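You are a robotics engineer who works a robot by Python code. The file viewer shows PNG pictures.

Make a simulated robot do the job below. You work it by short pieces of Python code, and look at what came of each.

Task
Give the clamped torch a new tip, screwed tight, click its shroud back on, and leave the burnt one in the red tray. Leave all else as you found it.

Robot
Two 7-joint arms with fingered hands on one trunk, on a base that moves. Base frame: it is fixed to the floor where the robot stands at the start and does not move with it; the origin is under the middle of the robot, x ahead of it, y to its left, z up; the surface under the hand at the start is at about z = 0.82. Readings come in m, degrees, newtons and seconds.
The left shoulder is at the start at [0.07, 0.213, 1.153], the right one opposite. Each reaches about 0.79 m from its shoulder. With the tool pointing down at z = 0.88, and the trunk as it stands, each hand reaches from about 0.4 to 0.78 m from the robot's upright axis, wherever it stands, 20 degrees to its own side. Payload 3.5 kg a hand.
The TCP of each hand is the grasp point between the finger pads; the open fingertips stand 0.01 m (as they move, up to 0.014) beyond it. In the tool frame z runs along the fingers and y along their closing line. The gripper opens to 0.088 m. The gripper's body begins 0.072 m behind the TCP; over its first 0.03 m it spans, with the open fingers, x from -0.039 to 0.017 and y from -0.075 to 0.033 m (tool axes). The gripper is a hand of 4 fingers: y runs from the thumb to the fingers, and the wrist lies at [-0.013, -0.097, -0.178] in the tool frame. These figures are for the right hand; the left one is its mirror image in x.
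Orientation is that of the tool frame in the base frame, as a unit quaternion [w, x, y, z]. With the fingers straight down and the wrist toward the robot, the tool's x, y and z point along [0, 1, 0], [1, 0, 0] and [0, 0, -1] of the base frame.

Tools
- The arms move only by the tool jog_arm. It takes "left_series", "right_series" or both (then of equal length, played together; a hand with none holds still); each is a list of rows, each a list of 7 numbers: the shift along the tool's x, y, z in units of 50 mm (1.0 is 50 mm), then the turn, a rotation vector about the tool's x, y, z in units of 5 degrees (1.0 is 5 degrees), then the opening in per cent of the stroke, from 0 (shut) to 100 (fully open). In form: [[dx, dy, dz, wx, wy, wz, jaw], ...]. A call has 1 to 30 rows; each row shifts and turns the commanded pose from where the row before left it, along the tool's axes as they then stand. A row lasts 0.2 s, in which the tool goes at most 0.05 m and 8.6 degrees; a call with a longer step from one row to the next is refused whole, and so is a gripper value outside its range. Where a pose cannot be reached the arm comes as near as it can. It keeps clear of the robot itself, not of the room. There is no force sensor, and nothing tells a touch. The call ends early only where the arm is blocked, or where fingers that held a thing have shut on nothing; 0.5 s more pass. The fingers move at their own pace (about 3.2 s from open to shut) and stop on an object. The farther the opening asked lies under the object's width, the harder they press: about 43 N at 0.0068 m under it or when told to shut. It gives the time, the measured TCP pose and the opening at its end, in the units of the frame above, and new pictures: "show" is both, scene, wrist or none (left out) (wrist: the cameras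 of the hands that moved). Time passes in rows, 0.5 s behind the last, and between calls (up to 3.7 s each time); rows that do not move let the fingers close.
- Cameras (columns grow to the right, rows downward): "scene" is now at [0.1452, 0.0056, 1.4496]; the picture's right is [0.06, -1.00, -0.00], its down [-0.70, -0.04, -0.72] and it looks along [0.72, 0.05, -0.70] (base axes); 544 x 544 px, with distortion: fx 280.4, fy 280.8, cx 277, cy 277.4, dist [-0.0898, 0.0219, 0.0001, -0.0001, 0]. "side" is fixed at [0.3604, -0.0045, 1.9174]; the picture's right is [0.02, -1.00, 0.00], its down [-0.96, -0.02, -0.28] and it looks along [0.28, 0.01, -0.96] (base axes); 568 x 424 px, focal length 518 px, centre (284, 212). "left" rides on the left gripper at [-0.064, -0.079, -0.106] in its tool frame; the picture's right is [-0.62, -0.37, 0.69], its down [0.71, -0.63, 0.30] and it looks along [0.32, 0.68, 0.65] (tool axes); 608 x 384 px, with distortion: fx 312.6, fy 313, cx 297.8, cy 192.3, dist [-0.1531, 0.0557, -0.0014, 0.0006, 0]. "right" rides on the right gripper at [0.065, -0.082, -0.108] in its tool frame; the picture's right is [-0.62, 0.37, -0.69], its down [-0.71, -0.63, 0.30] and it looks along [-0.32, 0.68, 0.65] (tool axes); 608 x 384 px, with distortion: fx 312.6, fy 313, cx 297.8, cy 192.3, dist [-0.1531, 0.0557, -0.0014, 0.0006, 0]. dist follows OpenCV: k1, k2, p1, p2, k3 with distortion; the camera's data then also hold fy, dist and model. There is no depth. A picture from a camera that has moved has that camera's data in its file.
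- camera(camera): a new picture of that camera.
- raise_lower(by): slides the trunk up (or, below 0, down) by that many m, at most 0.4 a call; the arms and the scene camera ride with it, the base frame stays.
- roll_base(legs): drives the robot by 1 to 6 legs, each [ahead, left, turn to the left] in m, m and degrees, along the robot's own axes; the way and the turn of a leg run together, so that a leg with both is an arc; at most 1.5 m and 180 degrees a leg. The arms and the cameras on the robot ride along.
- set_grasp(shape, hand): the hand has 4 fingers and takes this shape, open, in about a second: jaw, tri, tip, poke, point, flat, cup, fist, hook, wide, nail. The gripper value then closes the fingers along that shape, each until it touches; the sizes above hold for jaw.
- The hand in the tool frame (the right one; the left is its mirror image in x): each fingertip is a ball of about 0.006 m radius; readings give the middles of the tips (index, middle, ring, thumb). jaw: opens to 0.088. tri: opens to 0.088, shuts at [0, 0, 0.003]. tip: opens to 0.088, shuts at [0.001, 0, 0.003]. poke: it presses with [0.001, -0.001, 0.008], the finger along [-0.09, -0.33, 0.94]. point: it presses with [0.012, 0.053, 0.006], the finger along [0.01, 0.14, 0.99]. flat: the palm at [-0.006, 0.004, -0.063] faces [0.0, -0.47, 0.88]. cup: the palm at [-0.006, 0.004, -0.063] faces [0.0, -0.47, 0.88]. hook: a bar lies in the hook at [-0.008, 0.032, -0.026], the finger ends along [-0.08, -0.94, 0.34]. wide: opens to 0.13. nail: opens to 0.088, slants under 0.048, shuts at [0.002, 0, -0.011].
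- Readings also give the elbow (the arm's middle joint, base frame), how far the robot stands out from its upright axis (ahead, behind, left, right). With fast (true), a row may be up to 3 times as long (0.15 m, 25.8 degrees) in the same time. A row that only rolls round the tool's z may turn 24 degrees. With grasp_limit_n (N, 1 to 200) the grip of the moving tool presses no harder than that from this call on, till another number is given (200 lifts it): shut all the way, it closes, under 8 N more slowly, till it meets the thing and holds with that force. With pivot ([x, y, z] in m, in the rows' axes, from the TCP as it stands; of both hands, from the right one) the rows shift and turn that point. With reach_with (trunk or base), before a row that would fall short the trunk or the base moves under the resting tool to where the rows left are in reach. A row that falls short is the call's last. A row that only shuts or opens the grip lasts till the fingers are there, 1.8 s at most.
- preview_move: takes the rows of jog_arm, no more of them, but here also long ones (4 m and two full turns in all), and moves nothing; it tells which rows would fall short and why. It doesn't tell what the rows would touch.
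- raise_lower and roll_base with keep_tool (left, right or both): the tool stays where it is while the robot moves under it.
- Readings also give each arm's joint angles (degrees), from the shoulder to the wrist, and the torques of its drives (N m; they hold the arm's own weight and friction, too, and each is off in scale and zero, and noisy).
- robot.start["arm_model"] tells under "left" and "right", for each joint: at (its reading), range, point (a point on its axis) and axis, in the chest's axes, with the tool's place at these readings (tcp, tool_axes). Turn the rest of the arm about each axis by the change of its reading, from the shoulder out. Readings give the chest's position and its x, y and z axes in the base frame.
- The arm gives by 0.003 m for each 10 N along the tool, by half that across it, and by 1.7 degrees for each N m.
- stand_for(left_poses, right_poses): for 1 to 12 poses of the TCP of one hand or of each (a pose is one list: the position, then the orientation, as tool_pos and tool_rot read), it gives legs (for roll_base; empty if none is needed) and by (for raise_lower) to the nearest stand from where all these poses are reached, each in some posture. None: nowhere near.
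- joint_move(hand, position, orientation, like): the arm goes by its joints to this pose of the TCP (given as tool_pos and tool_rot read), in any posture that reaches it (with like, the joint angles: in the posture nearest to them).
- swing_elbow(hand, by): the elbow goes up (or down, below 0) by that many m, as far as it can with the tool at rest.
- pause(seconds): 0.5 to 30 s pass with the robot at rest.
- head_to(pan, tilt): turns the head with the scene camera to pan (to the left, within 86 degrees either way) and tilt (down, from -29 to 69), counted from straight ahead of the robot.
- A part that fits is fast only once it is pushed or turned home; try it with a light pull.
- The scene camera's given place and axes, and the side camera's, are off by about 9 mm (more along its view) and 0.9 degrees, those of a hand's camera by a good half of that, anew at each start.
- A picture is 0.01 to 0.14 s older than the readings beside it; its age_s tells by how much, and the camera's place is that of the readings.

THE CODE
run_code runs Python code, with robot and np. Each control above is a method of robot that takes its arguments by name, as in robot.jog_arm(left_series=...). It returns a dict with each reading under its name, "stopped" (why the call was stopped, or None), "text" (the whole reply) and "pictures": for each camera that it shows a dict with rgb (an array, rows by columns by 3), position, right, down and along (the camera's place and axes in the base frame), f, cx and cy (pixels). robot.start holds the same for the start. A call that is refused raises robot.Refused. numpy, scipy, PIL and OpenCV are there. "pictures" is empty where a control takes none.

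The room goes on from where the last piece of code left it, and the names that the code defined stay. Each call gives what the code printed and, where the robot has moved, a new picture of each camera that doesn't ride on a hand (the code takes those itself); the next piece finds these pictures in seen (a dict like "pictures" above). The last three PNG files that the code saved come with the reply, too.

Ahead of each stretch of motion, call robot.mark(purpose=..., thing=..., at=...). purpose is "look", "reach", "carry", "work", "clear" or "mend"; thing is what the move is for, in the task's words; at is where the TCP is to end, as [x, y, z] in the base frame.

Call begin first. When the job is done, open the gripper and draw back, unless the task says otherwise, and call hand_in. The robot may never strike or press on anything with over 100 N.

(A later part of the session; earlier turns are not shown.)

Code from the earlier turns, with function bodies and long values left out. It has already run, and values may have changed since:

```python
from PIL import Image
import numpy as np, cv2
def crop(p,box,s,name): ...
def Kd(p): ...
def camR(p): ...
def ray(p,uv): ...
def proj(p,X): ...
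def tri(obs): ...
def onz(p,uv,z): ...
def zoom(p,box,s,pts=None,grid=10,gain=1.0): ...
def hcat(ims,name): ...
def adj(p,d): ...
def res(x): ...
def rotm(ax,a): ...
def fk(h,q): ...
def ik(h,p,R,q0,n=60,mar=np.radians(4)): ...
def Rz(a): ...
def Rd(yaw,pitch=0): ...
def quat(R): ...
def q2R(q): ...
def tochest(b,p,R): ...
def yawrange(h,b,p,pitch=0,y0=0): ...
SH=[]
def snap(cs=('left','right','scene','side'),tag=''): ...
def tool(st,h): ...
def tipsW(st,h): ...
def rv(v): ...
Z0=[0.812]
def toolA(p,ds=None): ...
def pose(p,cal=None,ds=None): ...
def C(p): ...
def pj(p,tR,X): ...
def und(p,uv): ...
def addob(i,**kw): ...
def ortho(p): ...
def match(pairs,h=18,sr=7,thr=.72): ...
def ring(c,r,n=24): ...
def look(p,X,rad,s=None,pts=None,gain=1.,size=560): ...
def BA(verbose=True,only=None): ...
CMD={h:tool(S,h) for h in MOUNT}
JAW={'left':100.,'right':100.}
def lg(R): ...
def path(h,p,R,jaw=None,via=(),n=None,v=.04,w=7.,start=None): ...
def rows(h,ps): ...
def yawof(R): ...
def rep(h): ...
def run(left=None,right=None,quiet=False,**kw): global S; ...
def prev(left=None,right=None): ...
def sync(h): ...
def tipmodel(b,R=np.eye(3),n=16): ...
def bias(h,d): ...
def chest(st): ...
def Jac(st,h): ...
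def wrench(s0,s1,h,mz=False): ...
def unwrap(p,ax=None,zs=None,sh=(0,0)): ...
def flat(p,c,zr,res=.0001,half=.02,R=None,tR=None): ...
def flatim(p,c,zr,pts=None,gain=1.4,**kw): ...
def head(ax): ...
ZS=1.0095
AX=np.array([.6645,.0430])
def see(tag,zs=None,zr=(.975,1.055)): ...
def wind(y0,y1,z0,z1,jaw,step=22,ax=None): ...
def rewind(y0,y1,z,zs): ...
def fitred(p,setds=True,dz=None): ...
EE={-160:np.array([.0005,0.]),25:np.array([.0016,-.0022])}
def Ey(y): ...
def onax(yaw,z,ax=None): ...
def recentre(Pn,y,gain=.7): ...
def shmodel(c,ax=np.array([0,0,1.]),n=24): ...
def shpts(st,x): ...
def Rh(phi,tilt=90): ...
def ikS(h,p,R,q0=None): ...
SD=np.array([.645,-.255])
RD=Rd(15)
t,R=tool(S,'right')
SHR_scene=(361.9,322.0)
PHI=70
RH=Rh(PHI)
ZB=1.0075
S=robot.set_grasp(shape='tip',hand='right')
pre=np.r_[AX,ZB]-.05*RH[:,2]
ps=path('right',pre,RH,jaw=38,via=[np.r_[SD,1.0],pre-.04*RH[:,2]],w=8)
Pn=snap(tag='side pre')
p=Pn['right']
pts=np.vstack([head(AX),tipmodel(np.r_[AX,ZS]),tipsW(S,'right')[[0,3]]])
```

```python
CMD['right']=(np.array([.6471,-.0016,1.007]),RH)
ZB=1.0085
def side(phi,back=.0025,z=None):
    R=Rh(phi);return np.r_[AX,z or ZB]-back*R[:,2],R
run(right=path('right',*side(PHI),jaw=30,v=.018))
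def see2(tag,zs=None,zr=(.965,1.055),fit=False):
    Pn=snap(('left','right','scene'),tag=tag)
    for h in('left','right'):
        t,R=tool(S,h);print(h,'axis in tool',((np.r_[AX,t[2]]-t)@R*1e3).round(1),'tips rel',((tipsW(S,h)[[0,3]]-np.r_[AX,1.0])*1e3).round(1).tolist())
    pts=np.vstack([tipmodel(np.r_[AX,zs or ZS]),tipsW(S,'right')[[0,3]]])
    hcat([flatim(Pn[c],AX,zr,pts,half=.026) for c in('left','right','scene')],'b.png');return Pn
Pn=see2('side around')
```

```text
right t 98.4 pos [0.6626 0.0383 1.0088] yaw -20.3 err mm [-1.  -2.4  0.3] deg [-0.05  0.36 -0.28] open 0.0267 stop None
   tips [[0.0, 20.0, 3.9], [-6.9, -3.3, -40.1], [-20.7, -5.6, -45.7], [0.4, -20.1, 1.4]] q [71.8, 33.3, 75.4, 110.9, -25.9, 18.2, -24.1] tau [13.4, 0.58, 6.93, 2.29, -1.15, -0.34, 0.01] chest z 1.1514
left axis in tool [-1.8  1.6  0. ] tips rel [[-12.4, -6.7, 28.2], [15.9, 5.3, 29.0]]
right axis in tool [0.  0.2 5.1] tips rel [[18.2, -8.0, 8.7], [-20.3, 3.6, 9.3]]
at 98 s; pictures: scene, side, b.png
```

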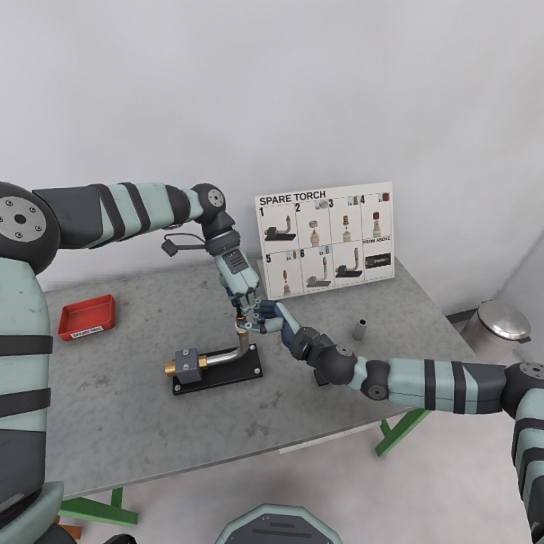

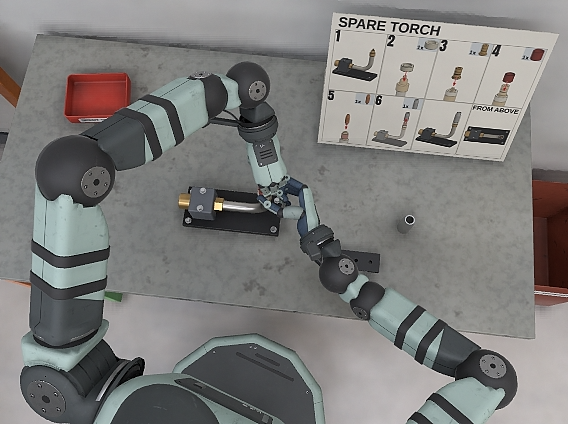

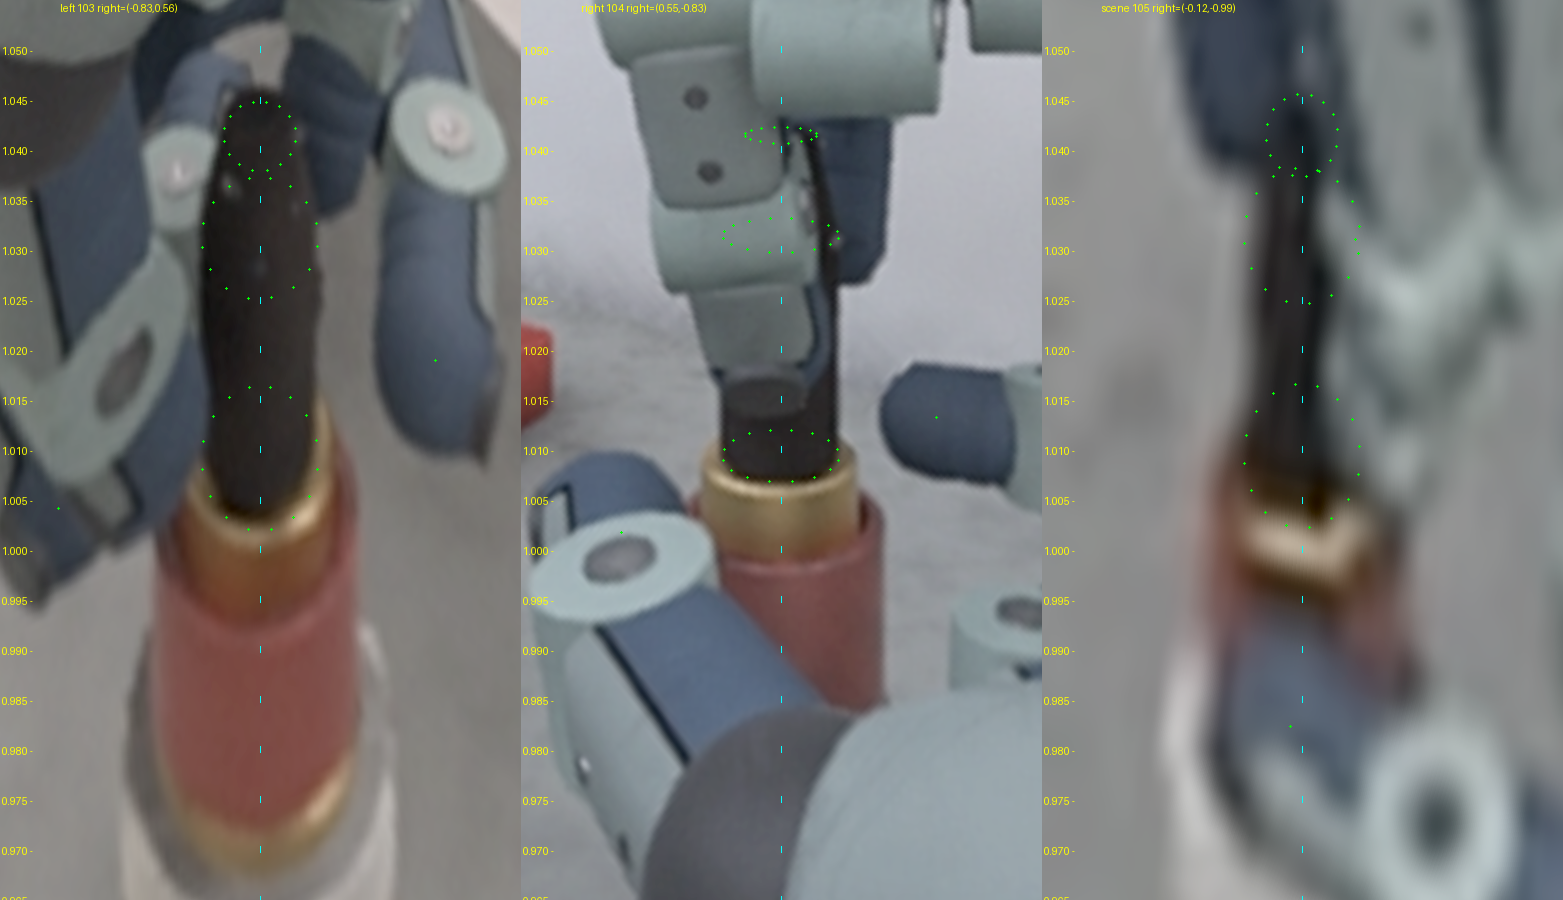

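```python
bias('right',-.0031*RH[:,2])
robot.mark(purpose='work',thing='brass tip holder of the torch',at=[*map(float,AX),ZB])
run(right=[(*side(PHI),25),(*side(PHI),22),(*side(PHI),0)],grasp_limit_n=20)
Pn=see2('side gripped')
```

```text
right t 100.1 pos [0.6636 0.042  1.0128] yaw -20.3 err mm [-0.   1.3  4.3] deg [ 0.09  0.16 -0.33] open 0.014 stop None
   tips [[0.7, 10.0, 1.9], [-7.7, -2.9, -45.6], [-21.1, -6.3, -51.1], [1.8, -9.9, 1.0]] q [71.9, 32.7, 75.6, 110.6, -26.0, 18.6, -24.0] tau [10.5, 0.18, 4.16, 1.36, -0.11, 0.02, -0.14] chest z 1.1515
left axis in tool [-1.8  1.1  0. ] tips rel [[-12.8, -6.8, 28.3], [15.5, 5.2, 29.1]]
right axis in tool [0.  0.5 1.3] tips rel [[9.1, -2.7, 13.5], [-9.8, 3.4, 14.6]]
at 100 s; pictures: scene, side, b.png
```

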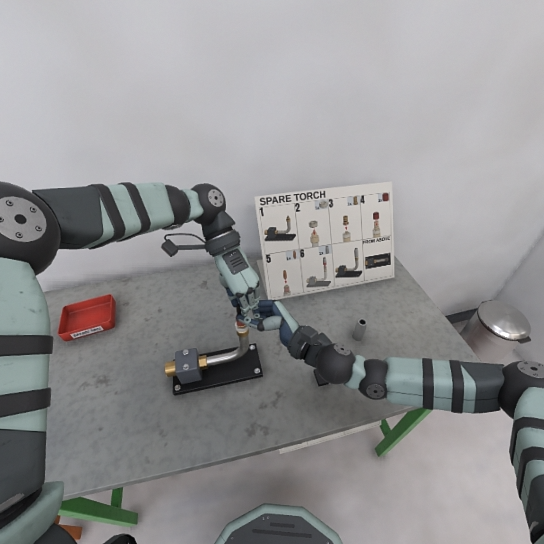

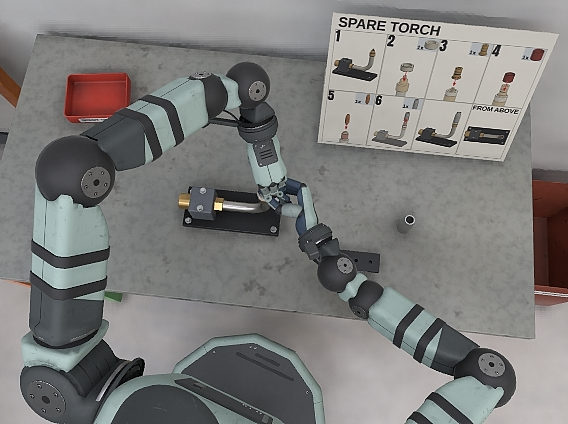

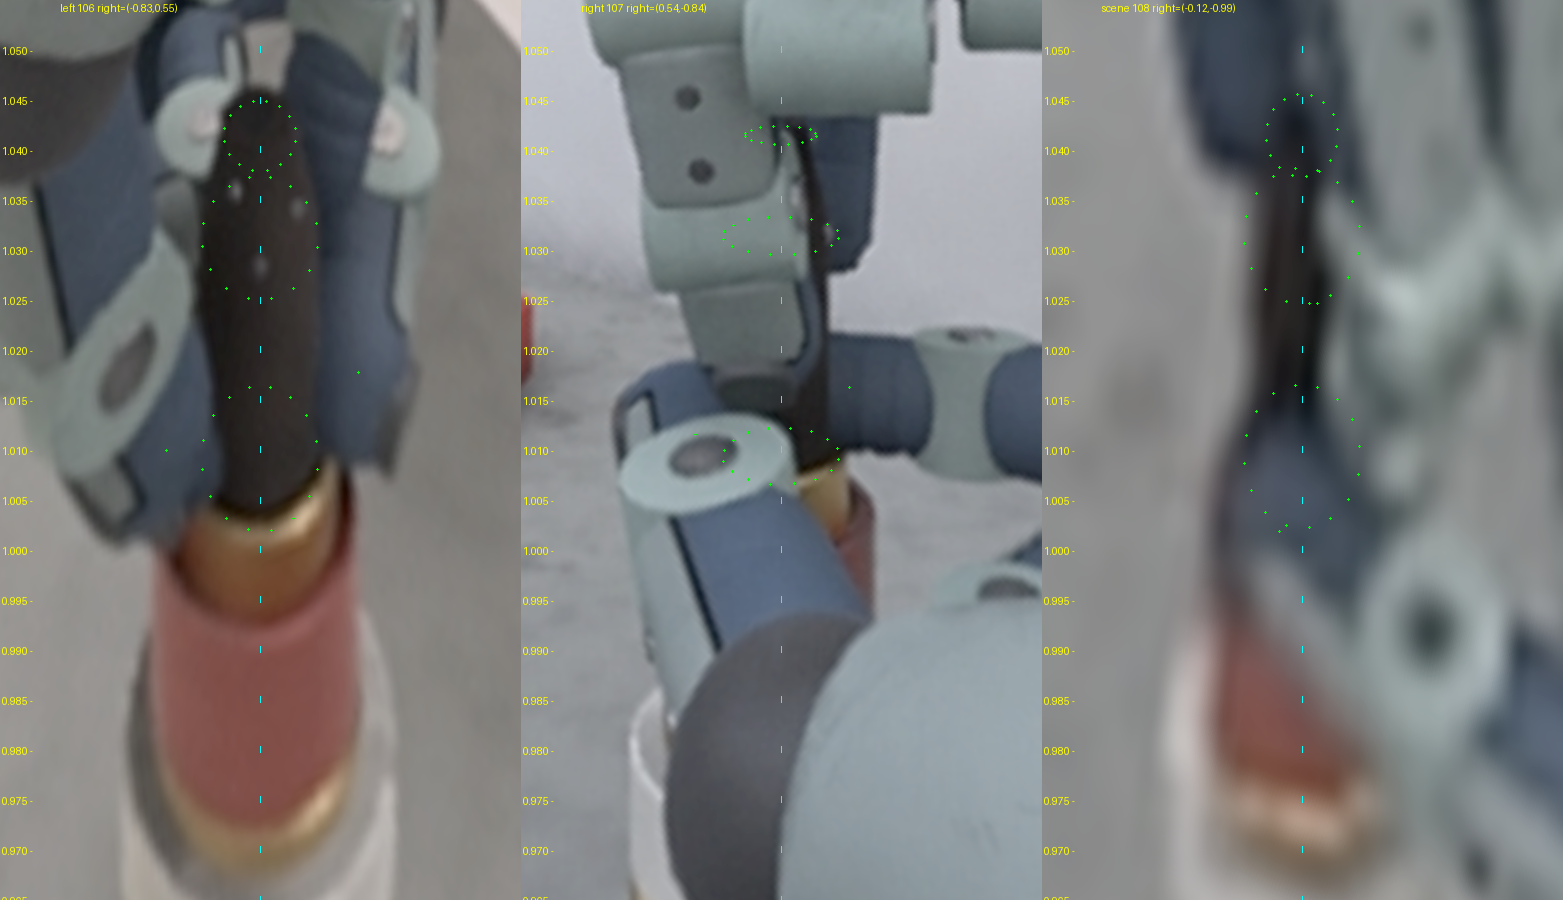

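```python
robot.mark(purpose='mend',thing='brass tip holder of the torch',at=[*map(float,AX),1.006])
ZB=1.0052
run(right=[(*side(PHI,z=1.0085),24),(*side(PHI),24),(*side(PHI),24),(*side(PHI),0)],grasp_limit_n=6)
Pn=see2('side gripped 2')
```

```text
right t 102.3 pos [0.663  0.0414 1.0062] yaw -20.3 err mm [-0.6  0.7  1. ] deg [ 0.08  0.45 -0.28] open 0.0179 stop None
   tips [[0.4, 15.7, 3.7], [-8.0, -3.0, -43.9], [-21.4, -6.5, -49.4], [-0.7, -15.2, 1.3]] q [71.4, 32.6, 75.2, 110.3, -26.3, 18.3, -24.4] tau [12.73, 0.34, 6.48, 2.35, -1.08, -0.33, 0.02] chest z 1.1514
left axis in tool [-1.8  1.6  0. ] tips rel [[-12.4, -6.7, 28.3], [15.9, 5.3, 29.1]]
right axis in tool [0.  0.9 2. ] tips rel [[14.5, -3.6, 6.5], [-15.3, 4.9, 5.6]]
at 102 s; pictures: scene, side, b.png
```

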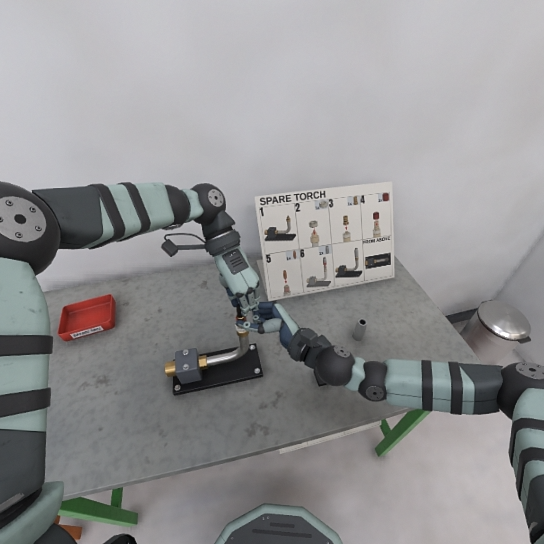

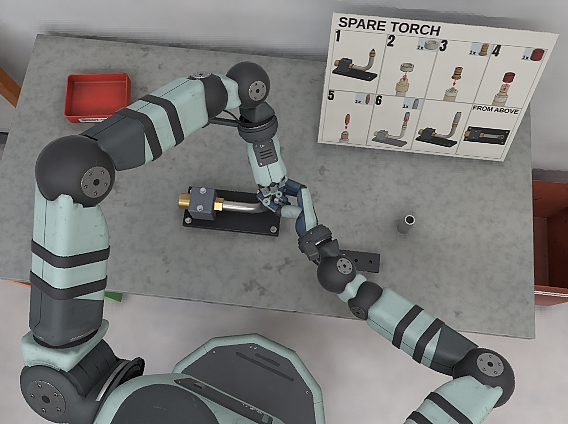

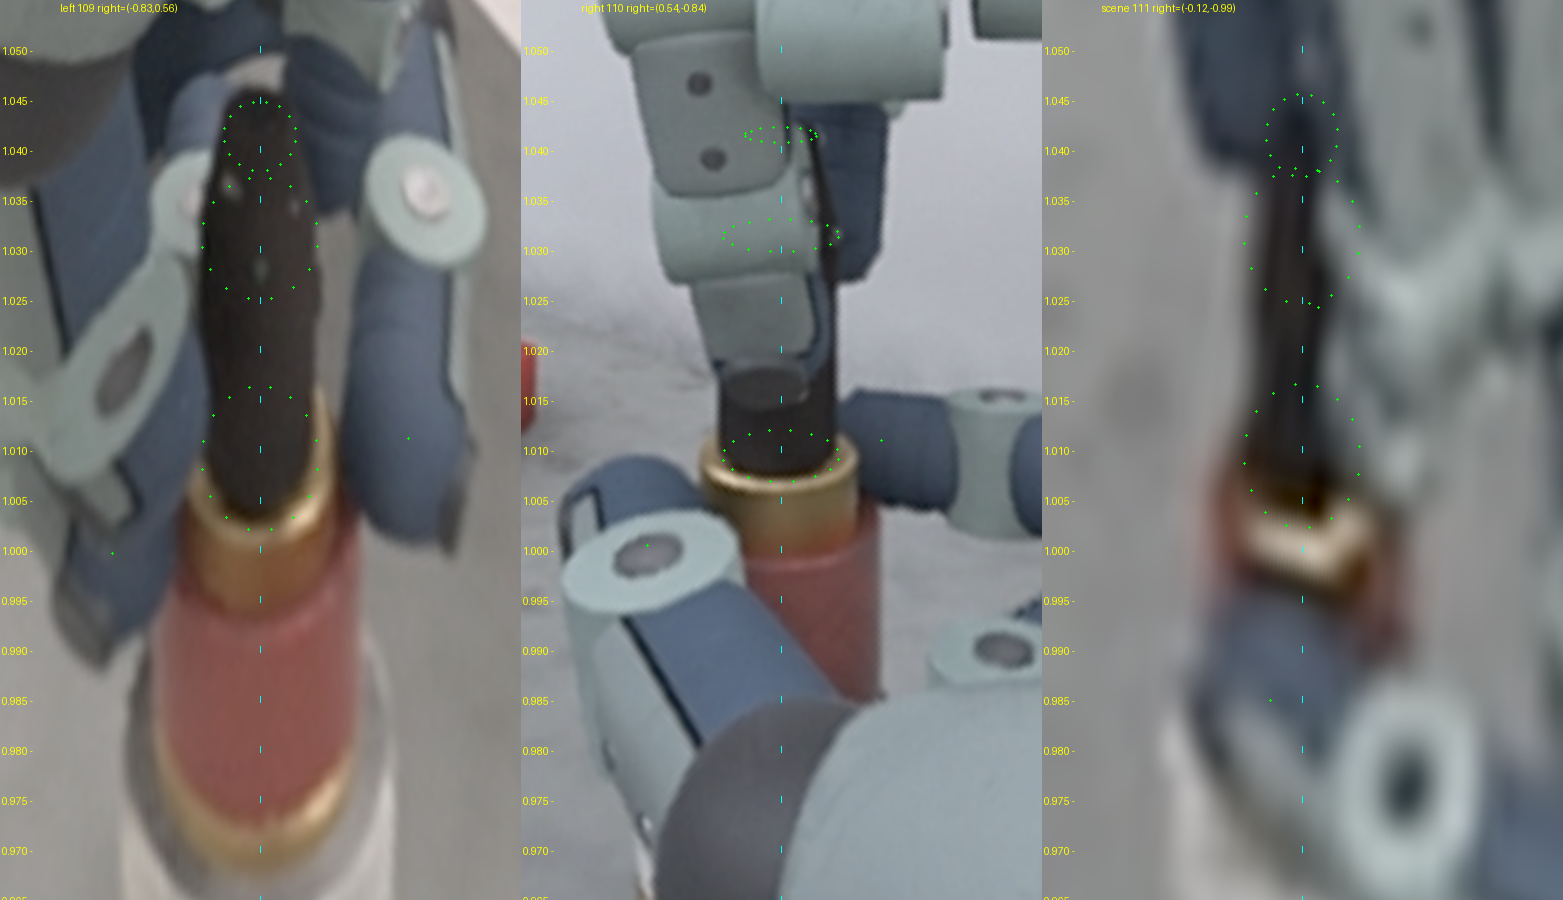

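```python
ZB=1.0045
run(right=[(*side(PHI),0)]*3,grasp_limit_n=20)
Pn=see2('side gripped 3')
```

```text
right t 103.4 pos [0.6633 0.0412 1.0068] yaw -20.2 err mm [-0.3  0.5  2.3] deg [ 0.29  0.3  -0.17] open 0.0144 stop None
   tips [[1.0, 11.0, 3.6], [-7.1, -1.6, -49.0], [-21.2, -2.6, -55.5], [3.1, -11.6, 1.7]] q [70.2, 32.7, 76.6, 110.0, -25.7, 17.8, -25.1] tau [11.65, 0.56, 4.6, 1.3, -0.22, 0.16, -0.18] chest z 1.153
left axis in tool [-1.7  1.4  0. ] tips rel [[-12.6, -6.6, 28.2], [15.7, 5.4, 29.0]]
right axis in tool [-0.   0.5  2.1] tips rel [[10.4, -2.2, 7.7], [-11.5, 3.8, 10.0]]
at 103 s; pictures: scene, side, b.png
```

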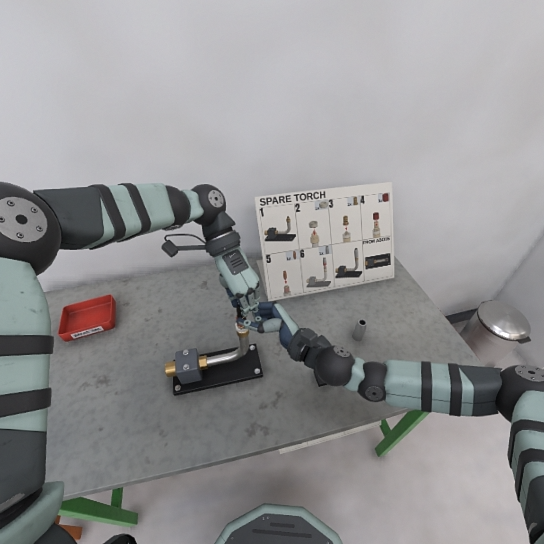

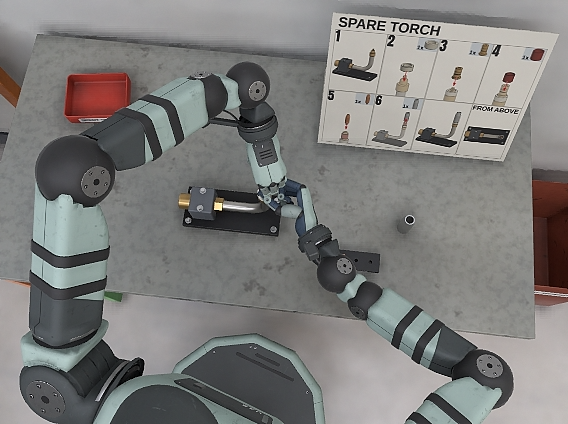

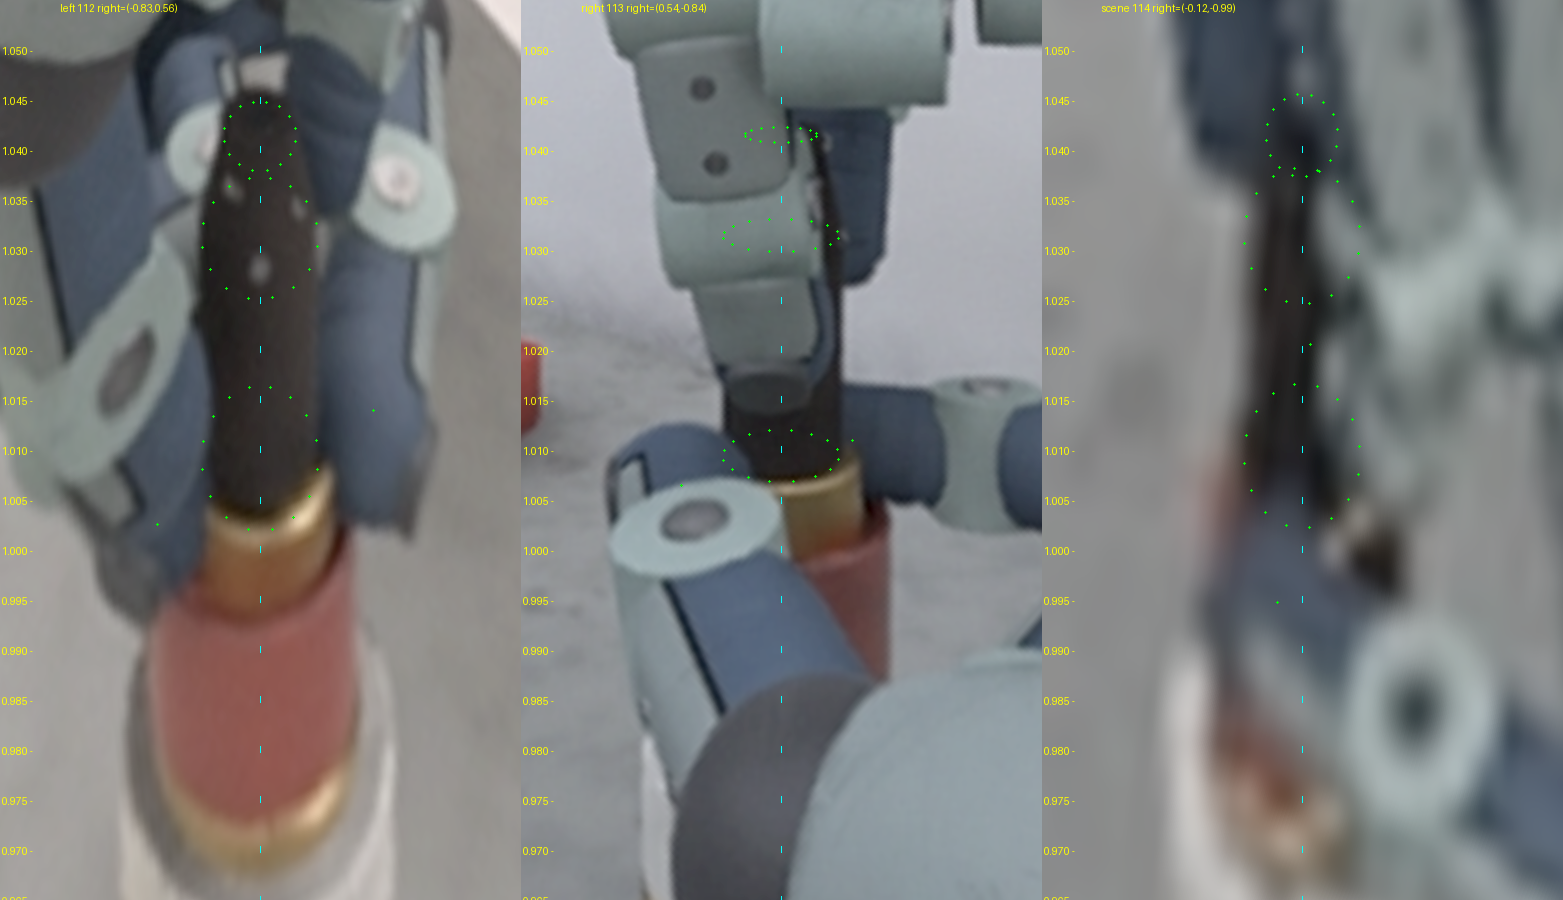

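```python
Pb=Pn;ZB=1.0032
run(right=[(*side(ph),0) for ph in(68,64,59,54,50)])
Pn=see2('side turned')
Image.fromarray(np.vstack([unwrap(Pb['left'],sh=(-1.5,0)),unwrap(Pn['left'],sh=(-1.5,0)),unwrap(SH[22])])).save('a.png')
```

```text
right t 104.8 pos [0.6629 0.0417 1.0071] yaw -39.9 err mm [0.  0.6 3.9] deg [ 0.24 -0.33  0.12] open 0.0112 stop None
   tips [[0.1, 11.2, 3.1], [-7.1, -1.6, -49.0], [-21.2, -2.6, -55.5], [1.5, -9.7, 2.3]] q [60.5, 24.4, 77.0, 115.2, -50.2, 41.1, -50.2] tau [8.02, 1.1, 2.99, 0.78, 0.28, 0.87, -0.18] chest z 1.1542
left axis in tool [-0.5  0.7  0. ] tips rel [[-13.7, -5.7, 28.1], [14.6, 6.3, 28.9]]
right axis in tool [-0.   0.4  2. ] tips rel [[9.0, -6.1, 7.2], [-7.6, 6.7, 8.6]]
at 105 s; pictures: scene, side, b.png, a.png
```

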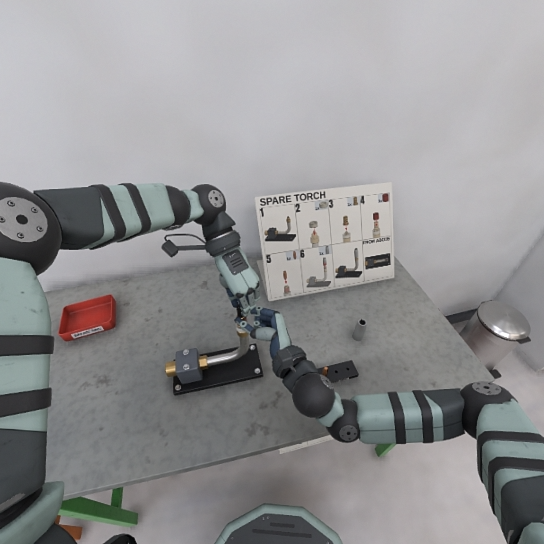

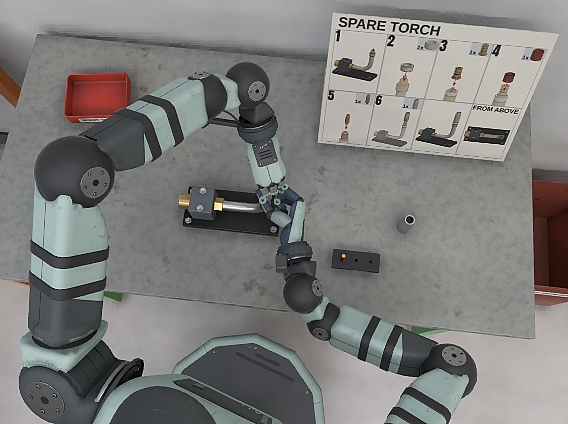

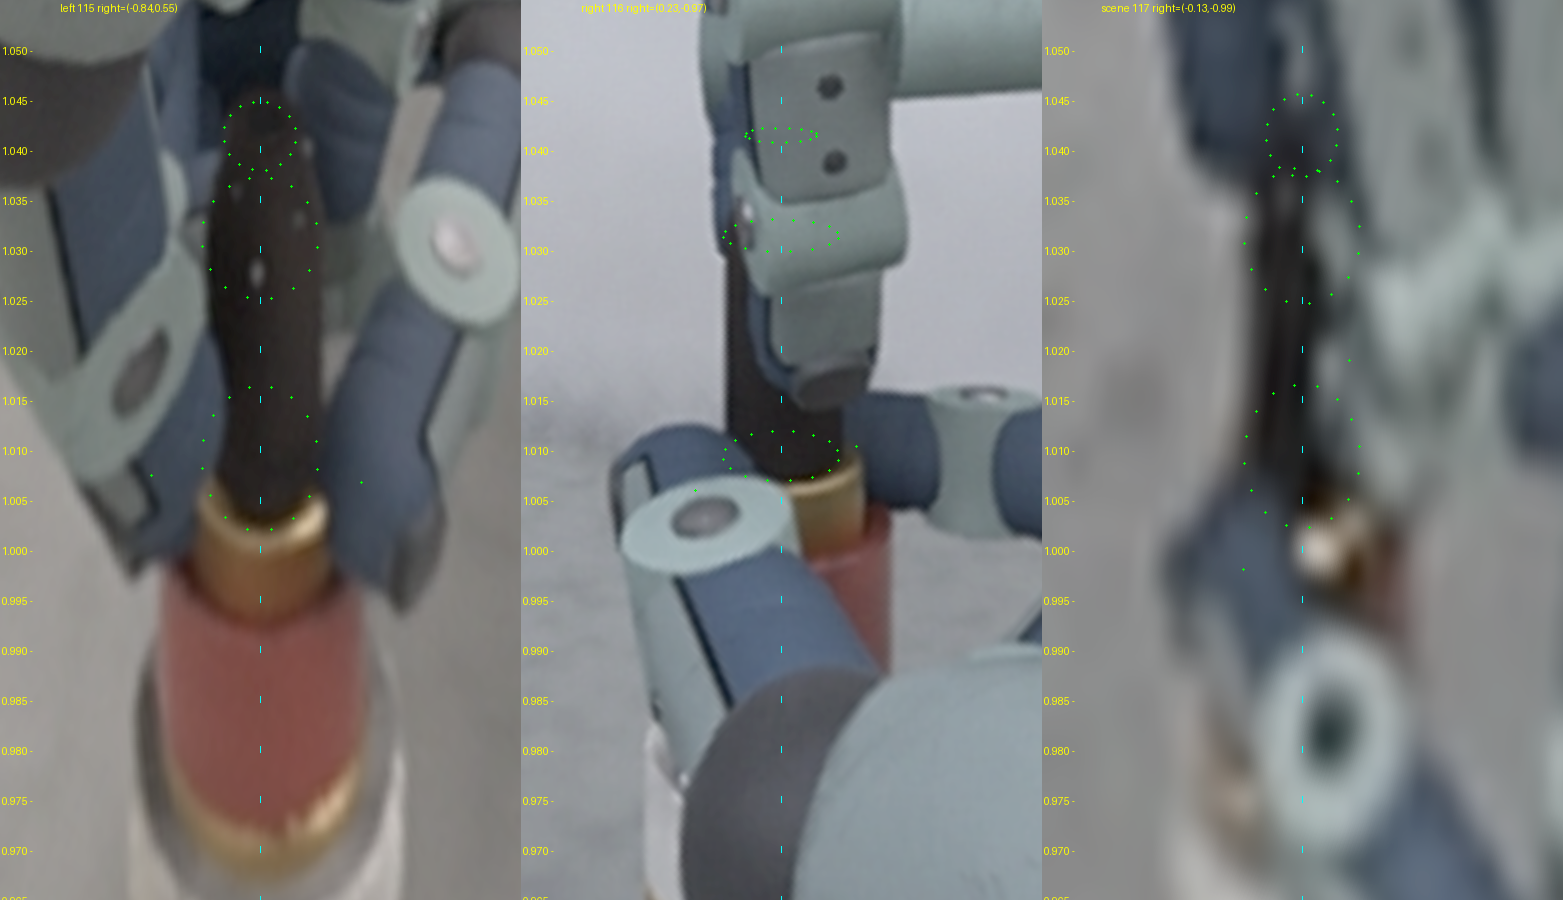

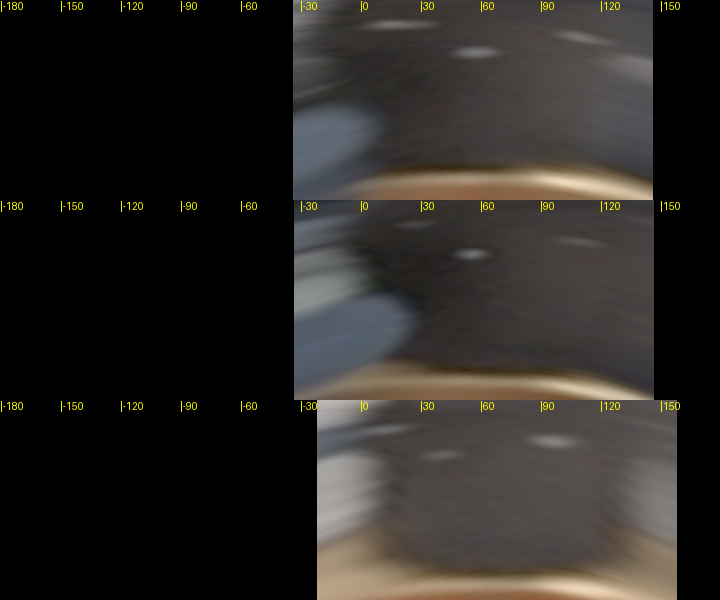

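```python
Pb=Pn;ZG=1.030
robot.mark(purpose='work',thing='burnt tip',at=[*map(float,AX),ZG])
run(left=[(*onax(-160,ZG),0)]+[(*onax(y,ZG),0) for y in(-156,-150,-143,-136,-130,-125,-120)],grasp_limit_n=20)
rep('right')
Pn=see2('break 40')
Image.fromarray(np.vstack([unwrap(Pb['left']),unwrap(Pn['left']),unwrap(Pn['right'])])).save('a.png')
```

```text
left t 107.5 pos [0.6659 0.0425 1.0302] yaw -120.4 err mm [ 1.9 -1.2  0.2] deg [-0.08  0.14 -0.38] open 0.0042 stop None
   tips [[-0.9, 7.9, 2.9], [6.8, -1.7, -49.2], [21.4, -2.9, -56.0], [5.0, -7.6, 1.6]] q [139.3, 24.1, 24.3, 96.2, -6.0, -50.9, -87.3] tau [20.46, -1.1, 2.33, -4.04, -0.1, -0.39, -0.02] chest z 1.1544
right t 107.5 pos [0.663  0.0416 1.0071] yaw -40.0 err mm [0.1 0.5 3.9] deg [ 0.32 -0.3   0.05] open 0.0116 stop None
   tips [[1.3, 11.5, 2.5], [-7.1, -1.6, -49.0], [-21.2, -2.6, -55.5], [1.5, -9.7, 2.3]] q [60.5, 24.2, 77.0, 115.1, -50.2, 41.2, -50.1] tau [8.63, 1.74, 2.43, 0.85, 0.06, 1.09, -0.28] chest z 1.1544
left axis in tool [-1.5  0.3  0. ] tips rel [[-3.4, -6.9, 27.3], [9.6, 3.5, 28.6]]
right axis in tool [-0.   0.3  2. ] tips rel [[8.9, -6.9, 8.4], [-7.5, 6.6, 8.6]]
at 107 s; pictures: scene, side, b.png, a.png
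```

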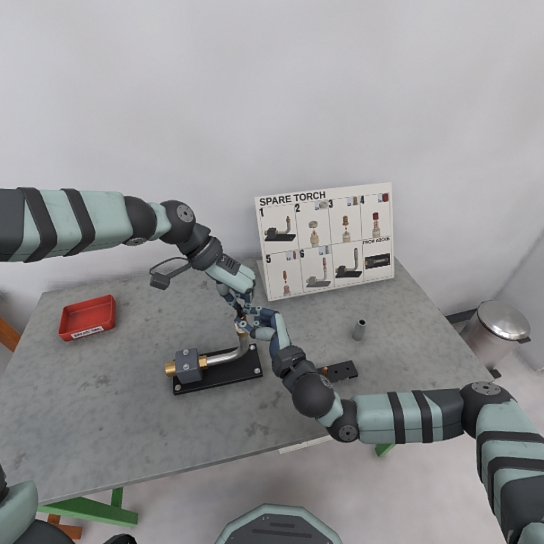

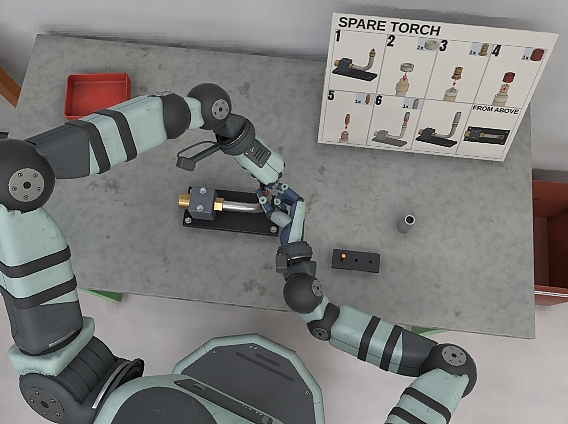

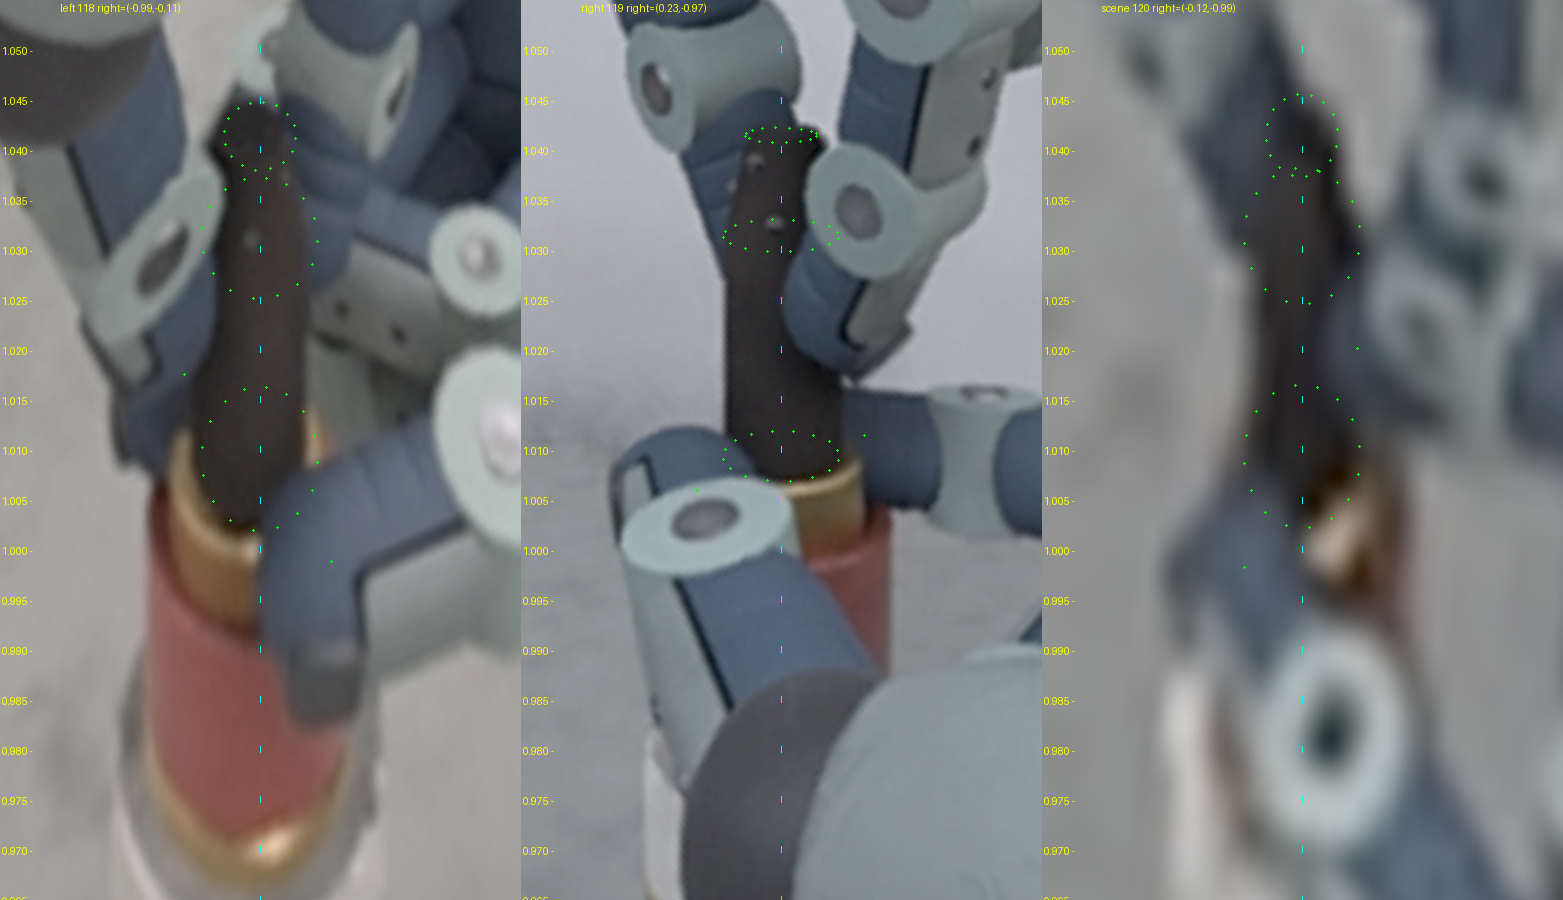

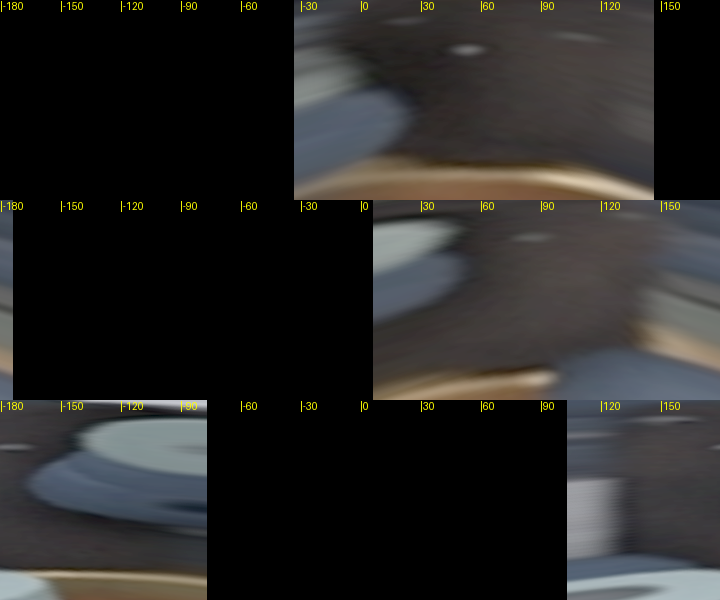

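```python
Pc=Pn
Pn=see2('break 40 later')
Image.fromarray(np.vstack([unwrap(Pc['left']),unwrap(Pn['left']),unwrap(Pc['right']),unwrap(Pn['right'])])).save('a.png')
```

```text
left axis in tool [-1.5  0.3  0. ] tips rel [[-3.4, -6.9, 27.3], [9.6, 3.5, 28.6]]
right axis in tool [-0.   0.3  2. ] tips rel [[8.9, -6.9, 8.4], [-7.5, 6.6, 8.6]]
at 107 s; pictures: b.png, a.png
```

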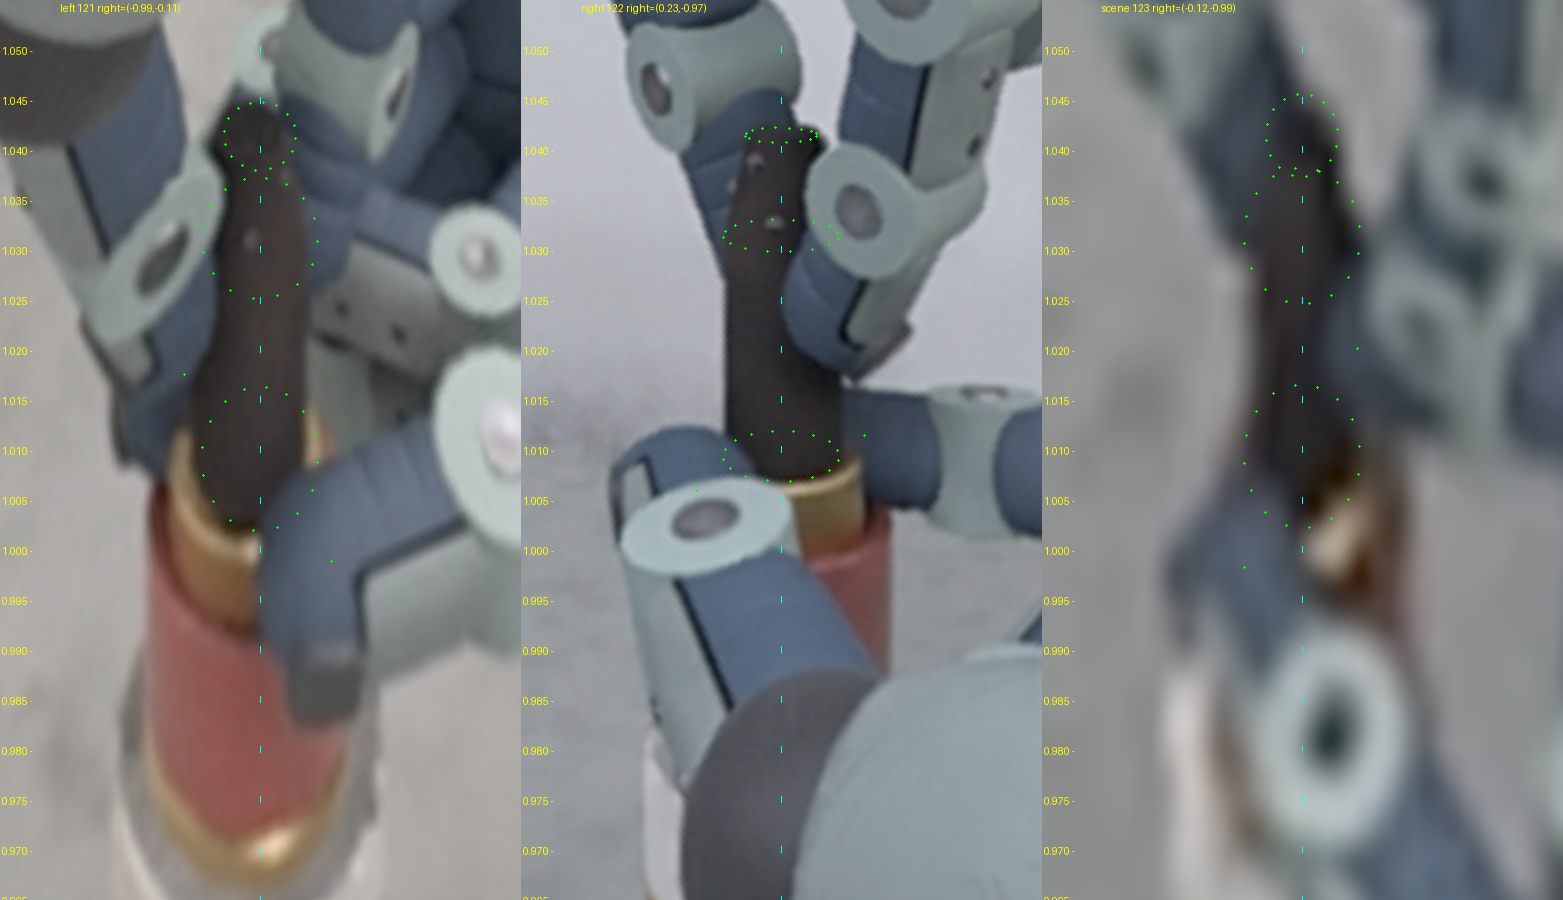

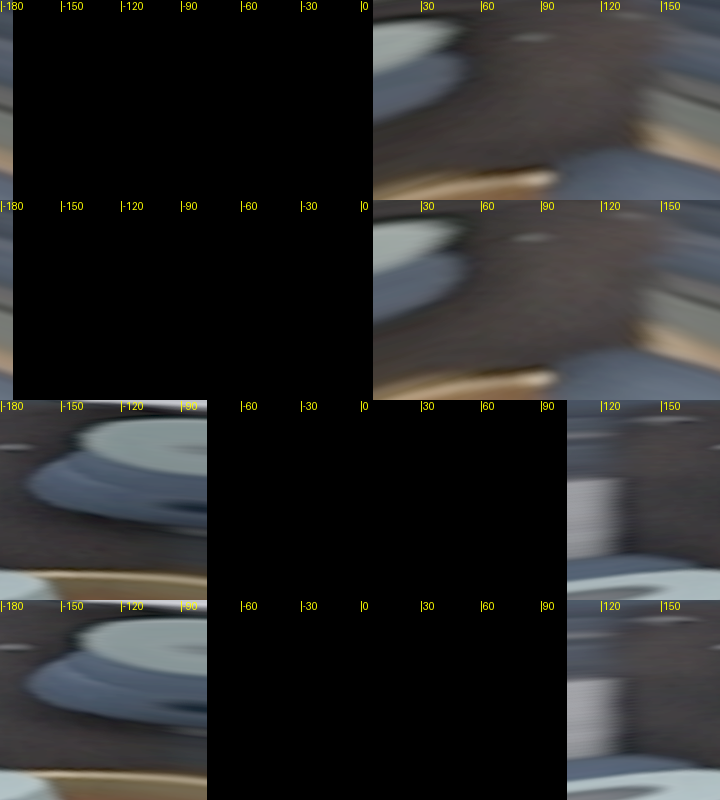

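```python
OFF=np.array([.0005,0,0])
run(left=[(*onax(y,ZG),0) for y in(-119,-117,-115,-113,-111,-110)])
rep('right')
Pc=Pn;Pn=see2('break 50')
Image.fromarray(np.vstack([unwrap(Pc['left']),unwrap(Pn['left']),unwrap(Pc['right']),unwrap(Pn['right'])])).save('a.png')
```

```text
left t 109.3 pos [0.6699 0.0413 1.0303] yaw -109.7 err mm [ 7.  -3.   0.3] deg [-0.31 -0.41  0.3 ] open 0.004 stop None
   tips [[-0.6, 8.7, 3.5], [6.8, -1.7, -49.2], [21.4, -2.9, -56.0], [1.3, -5.4, 1.9]] q [142.1, 25.8, 24.1, 101.1, -3.2, -42.2, -80.9] tau [17.37, -3.04, 2.52, 0.35, -0.38, -2.09, 0.45] chest z 1.1538
right t 109.3 pos [0.6633 0.0416 1.0071] yaw -39.9 err mm [0.4 0.5 3.9] deg [ 0.24 -0.33  0.12] open 0.0116 stop None
   tips [[1.6, 10.1, 3.4], [-7.1, -1.6, -49.0], [-21.2, -2.6, -55.5], [0.7, -10.8, 2.0]] q [60.5, 24.3, 77.0, 115.5, -50.5, 41.2, -50.5] tau [8.38, 1.81, 2.98, -0.43, 0.11, 1.48, -0.27] chest z 1.1538
left axis in tool [-5.7  0.2 -0. ] tips rel [[1.9, -9.7, 26.8], [8.5, 2.9, 28.4]]
right axis in tool [-0.   0.   1.8] tips rel [[8.7, -5.3, 8.7], [-8.2, 7.1, 7.8]]
at 109 s; pictures: scene, side, b.png, a.png
```

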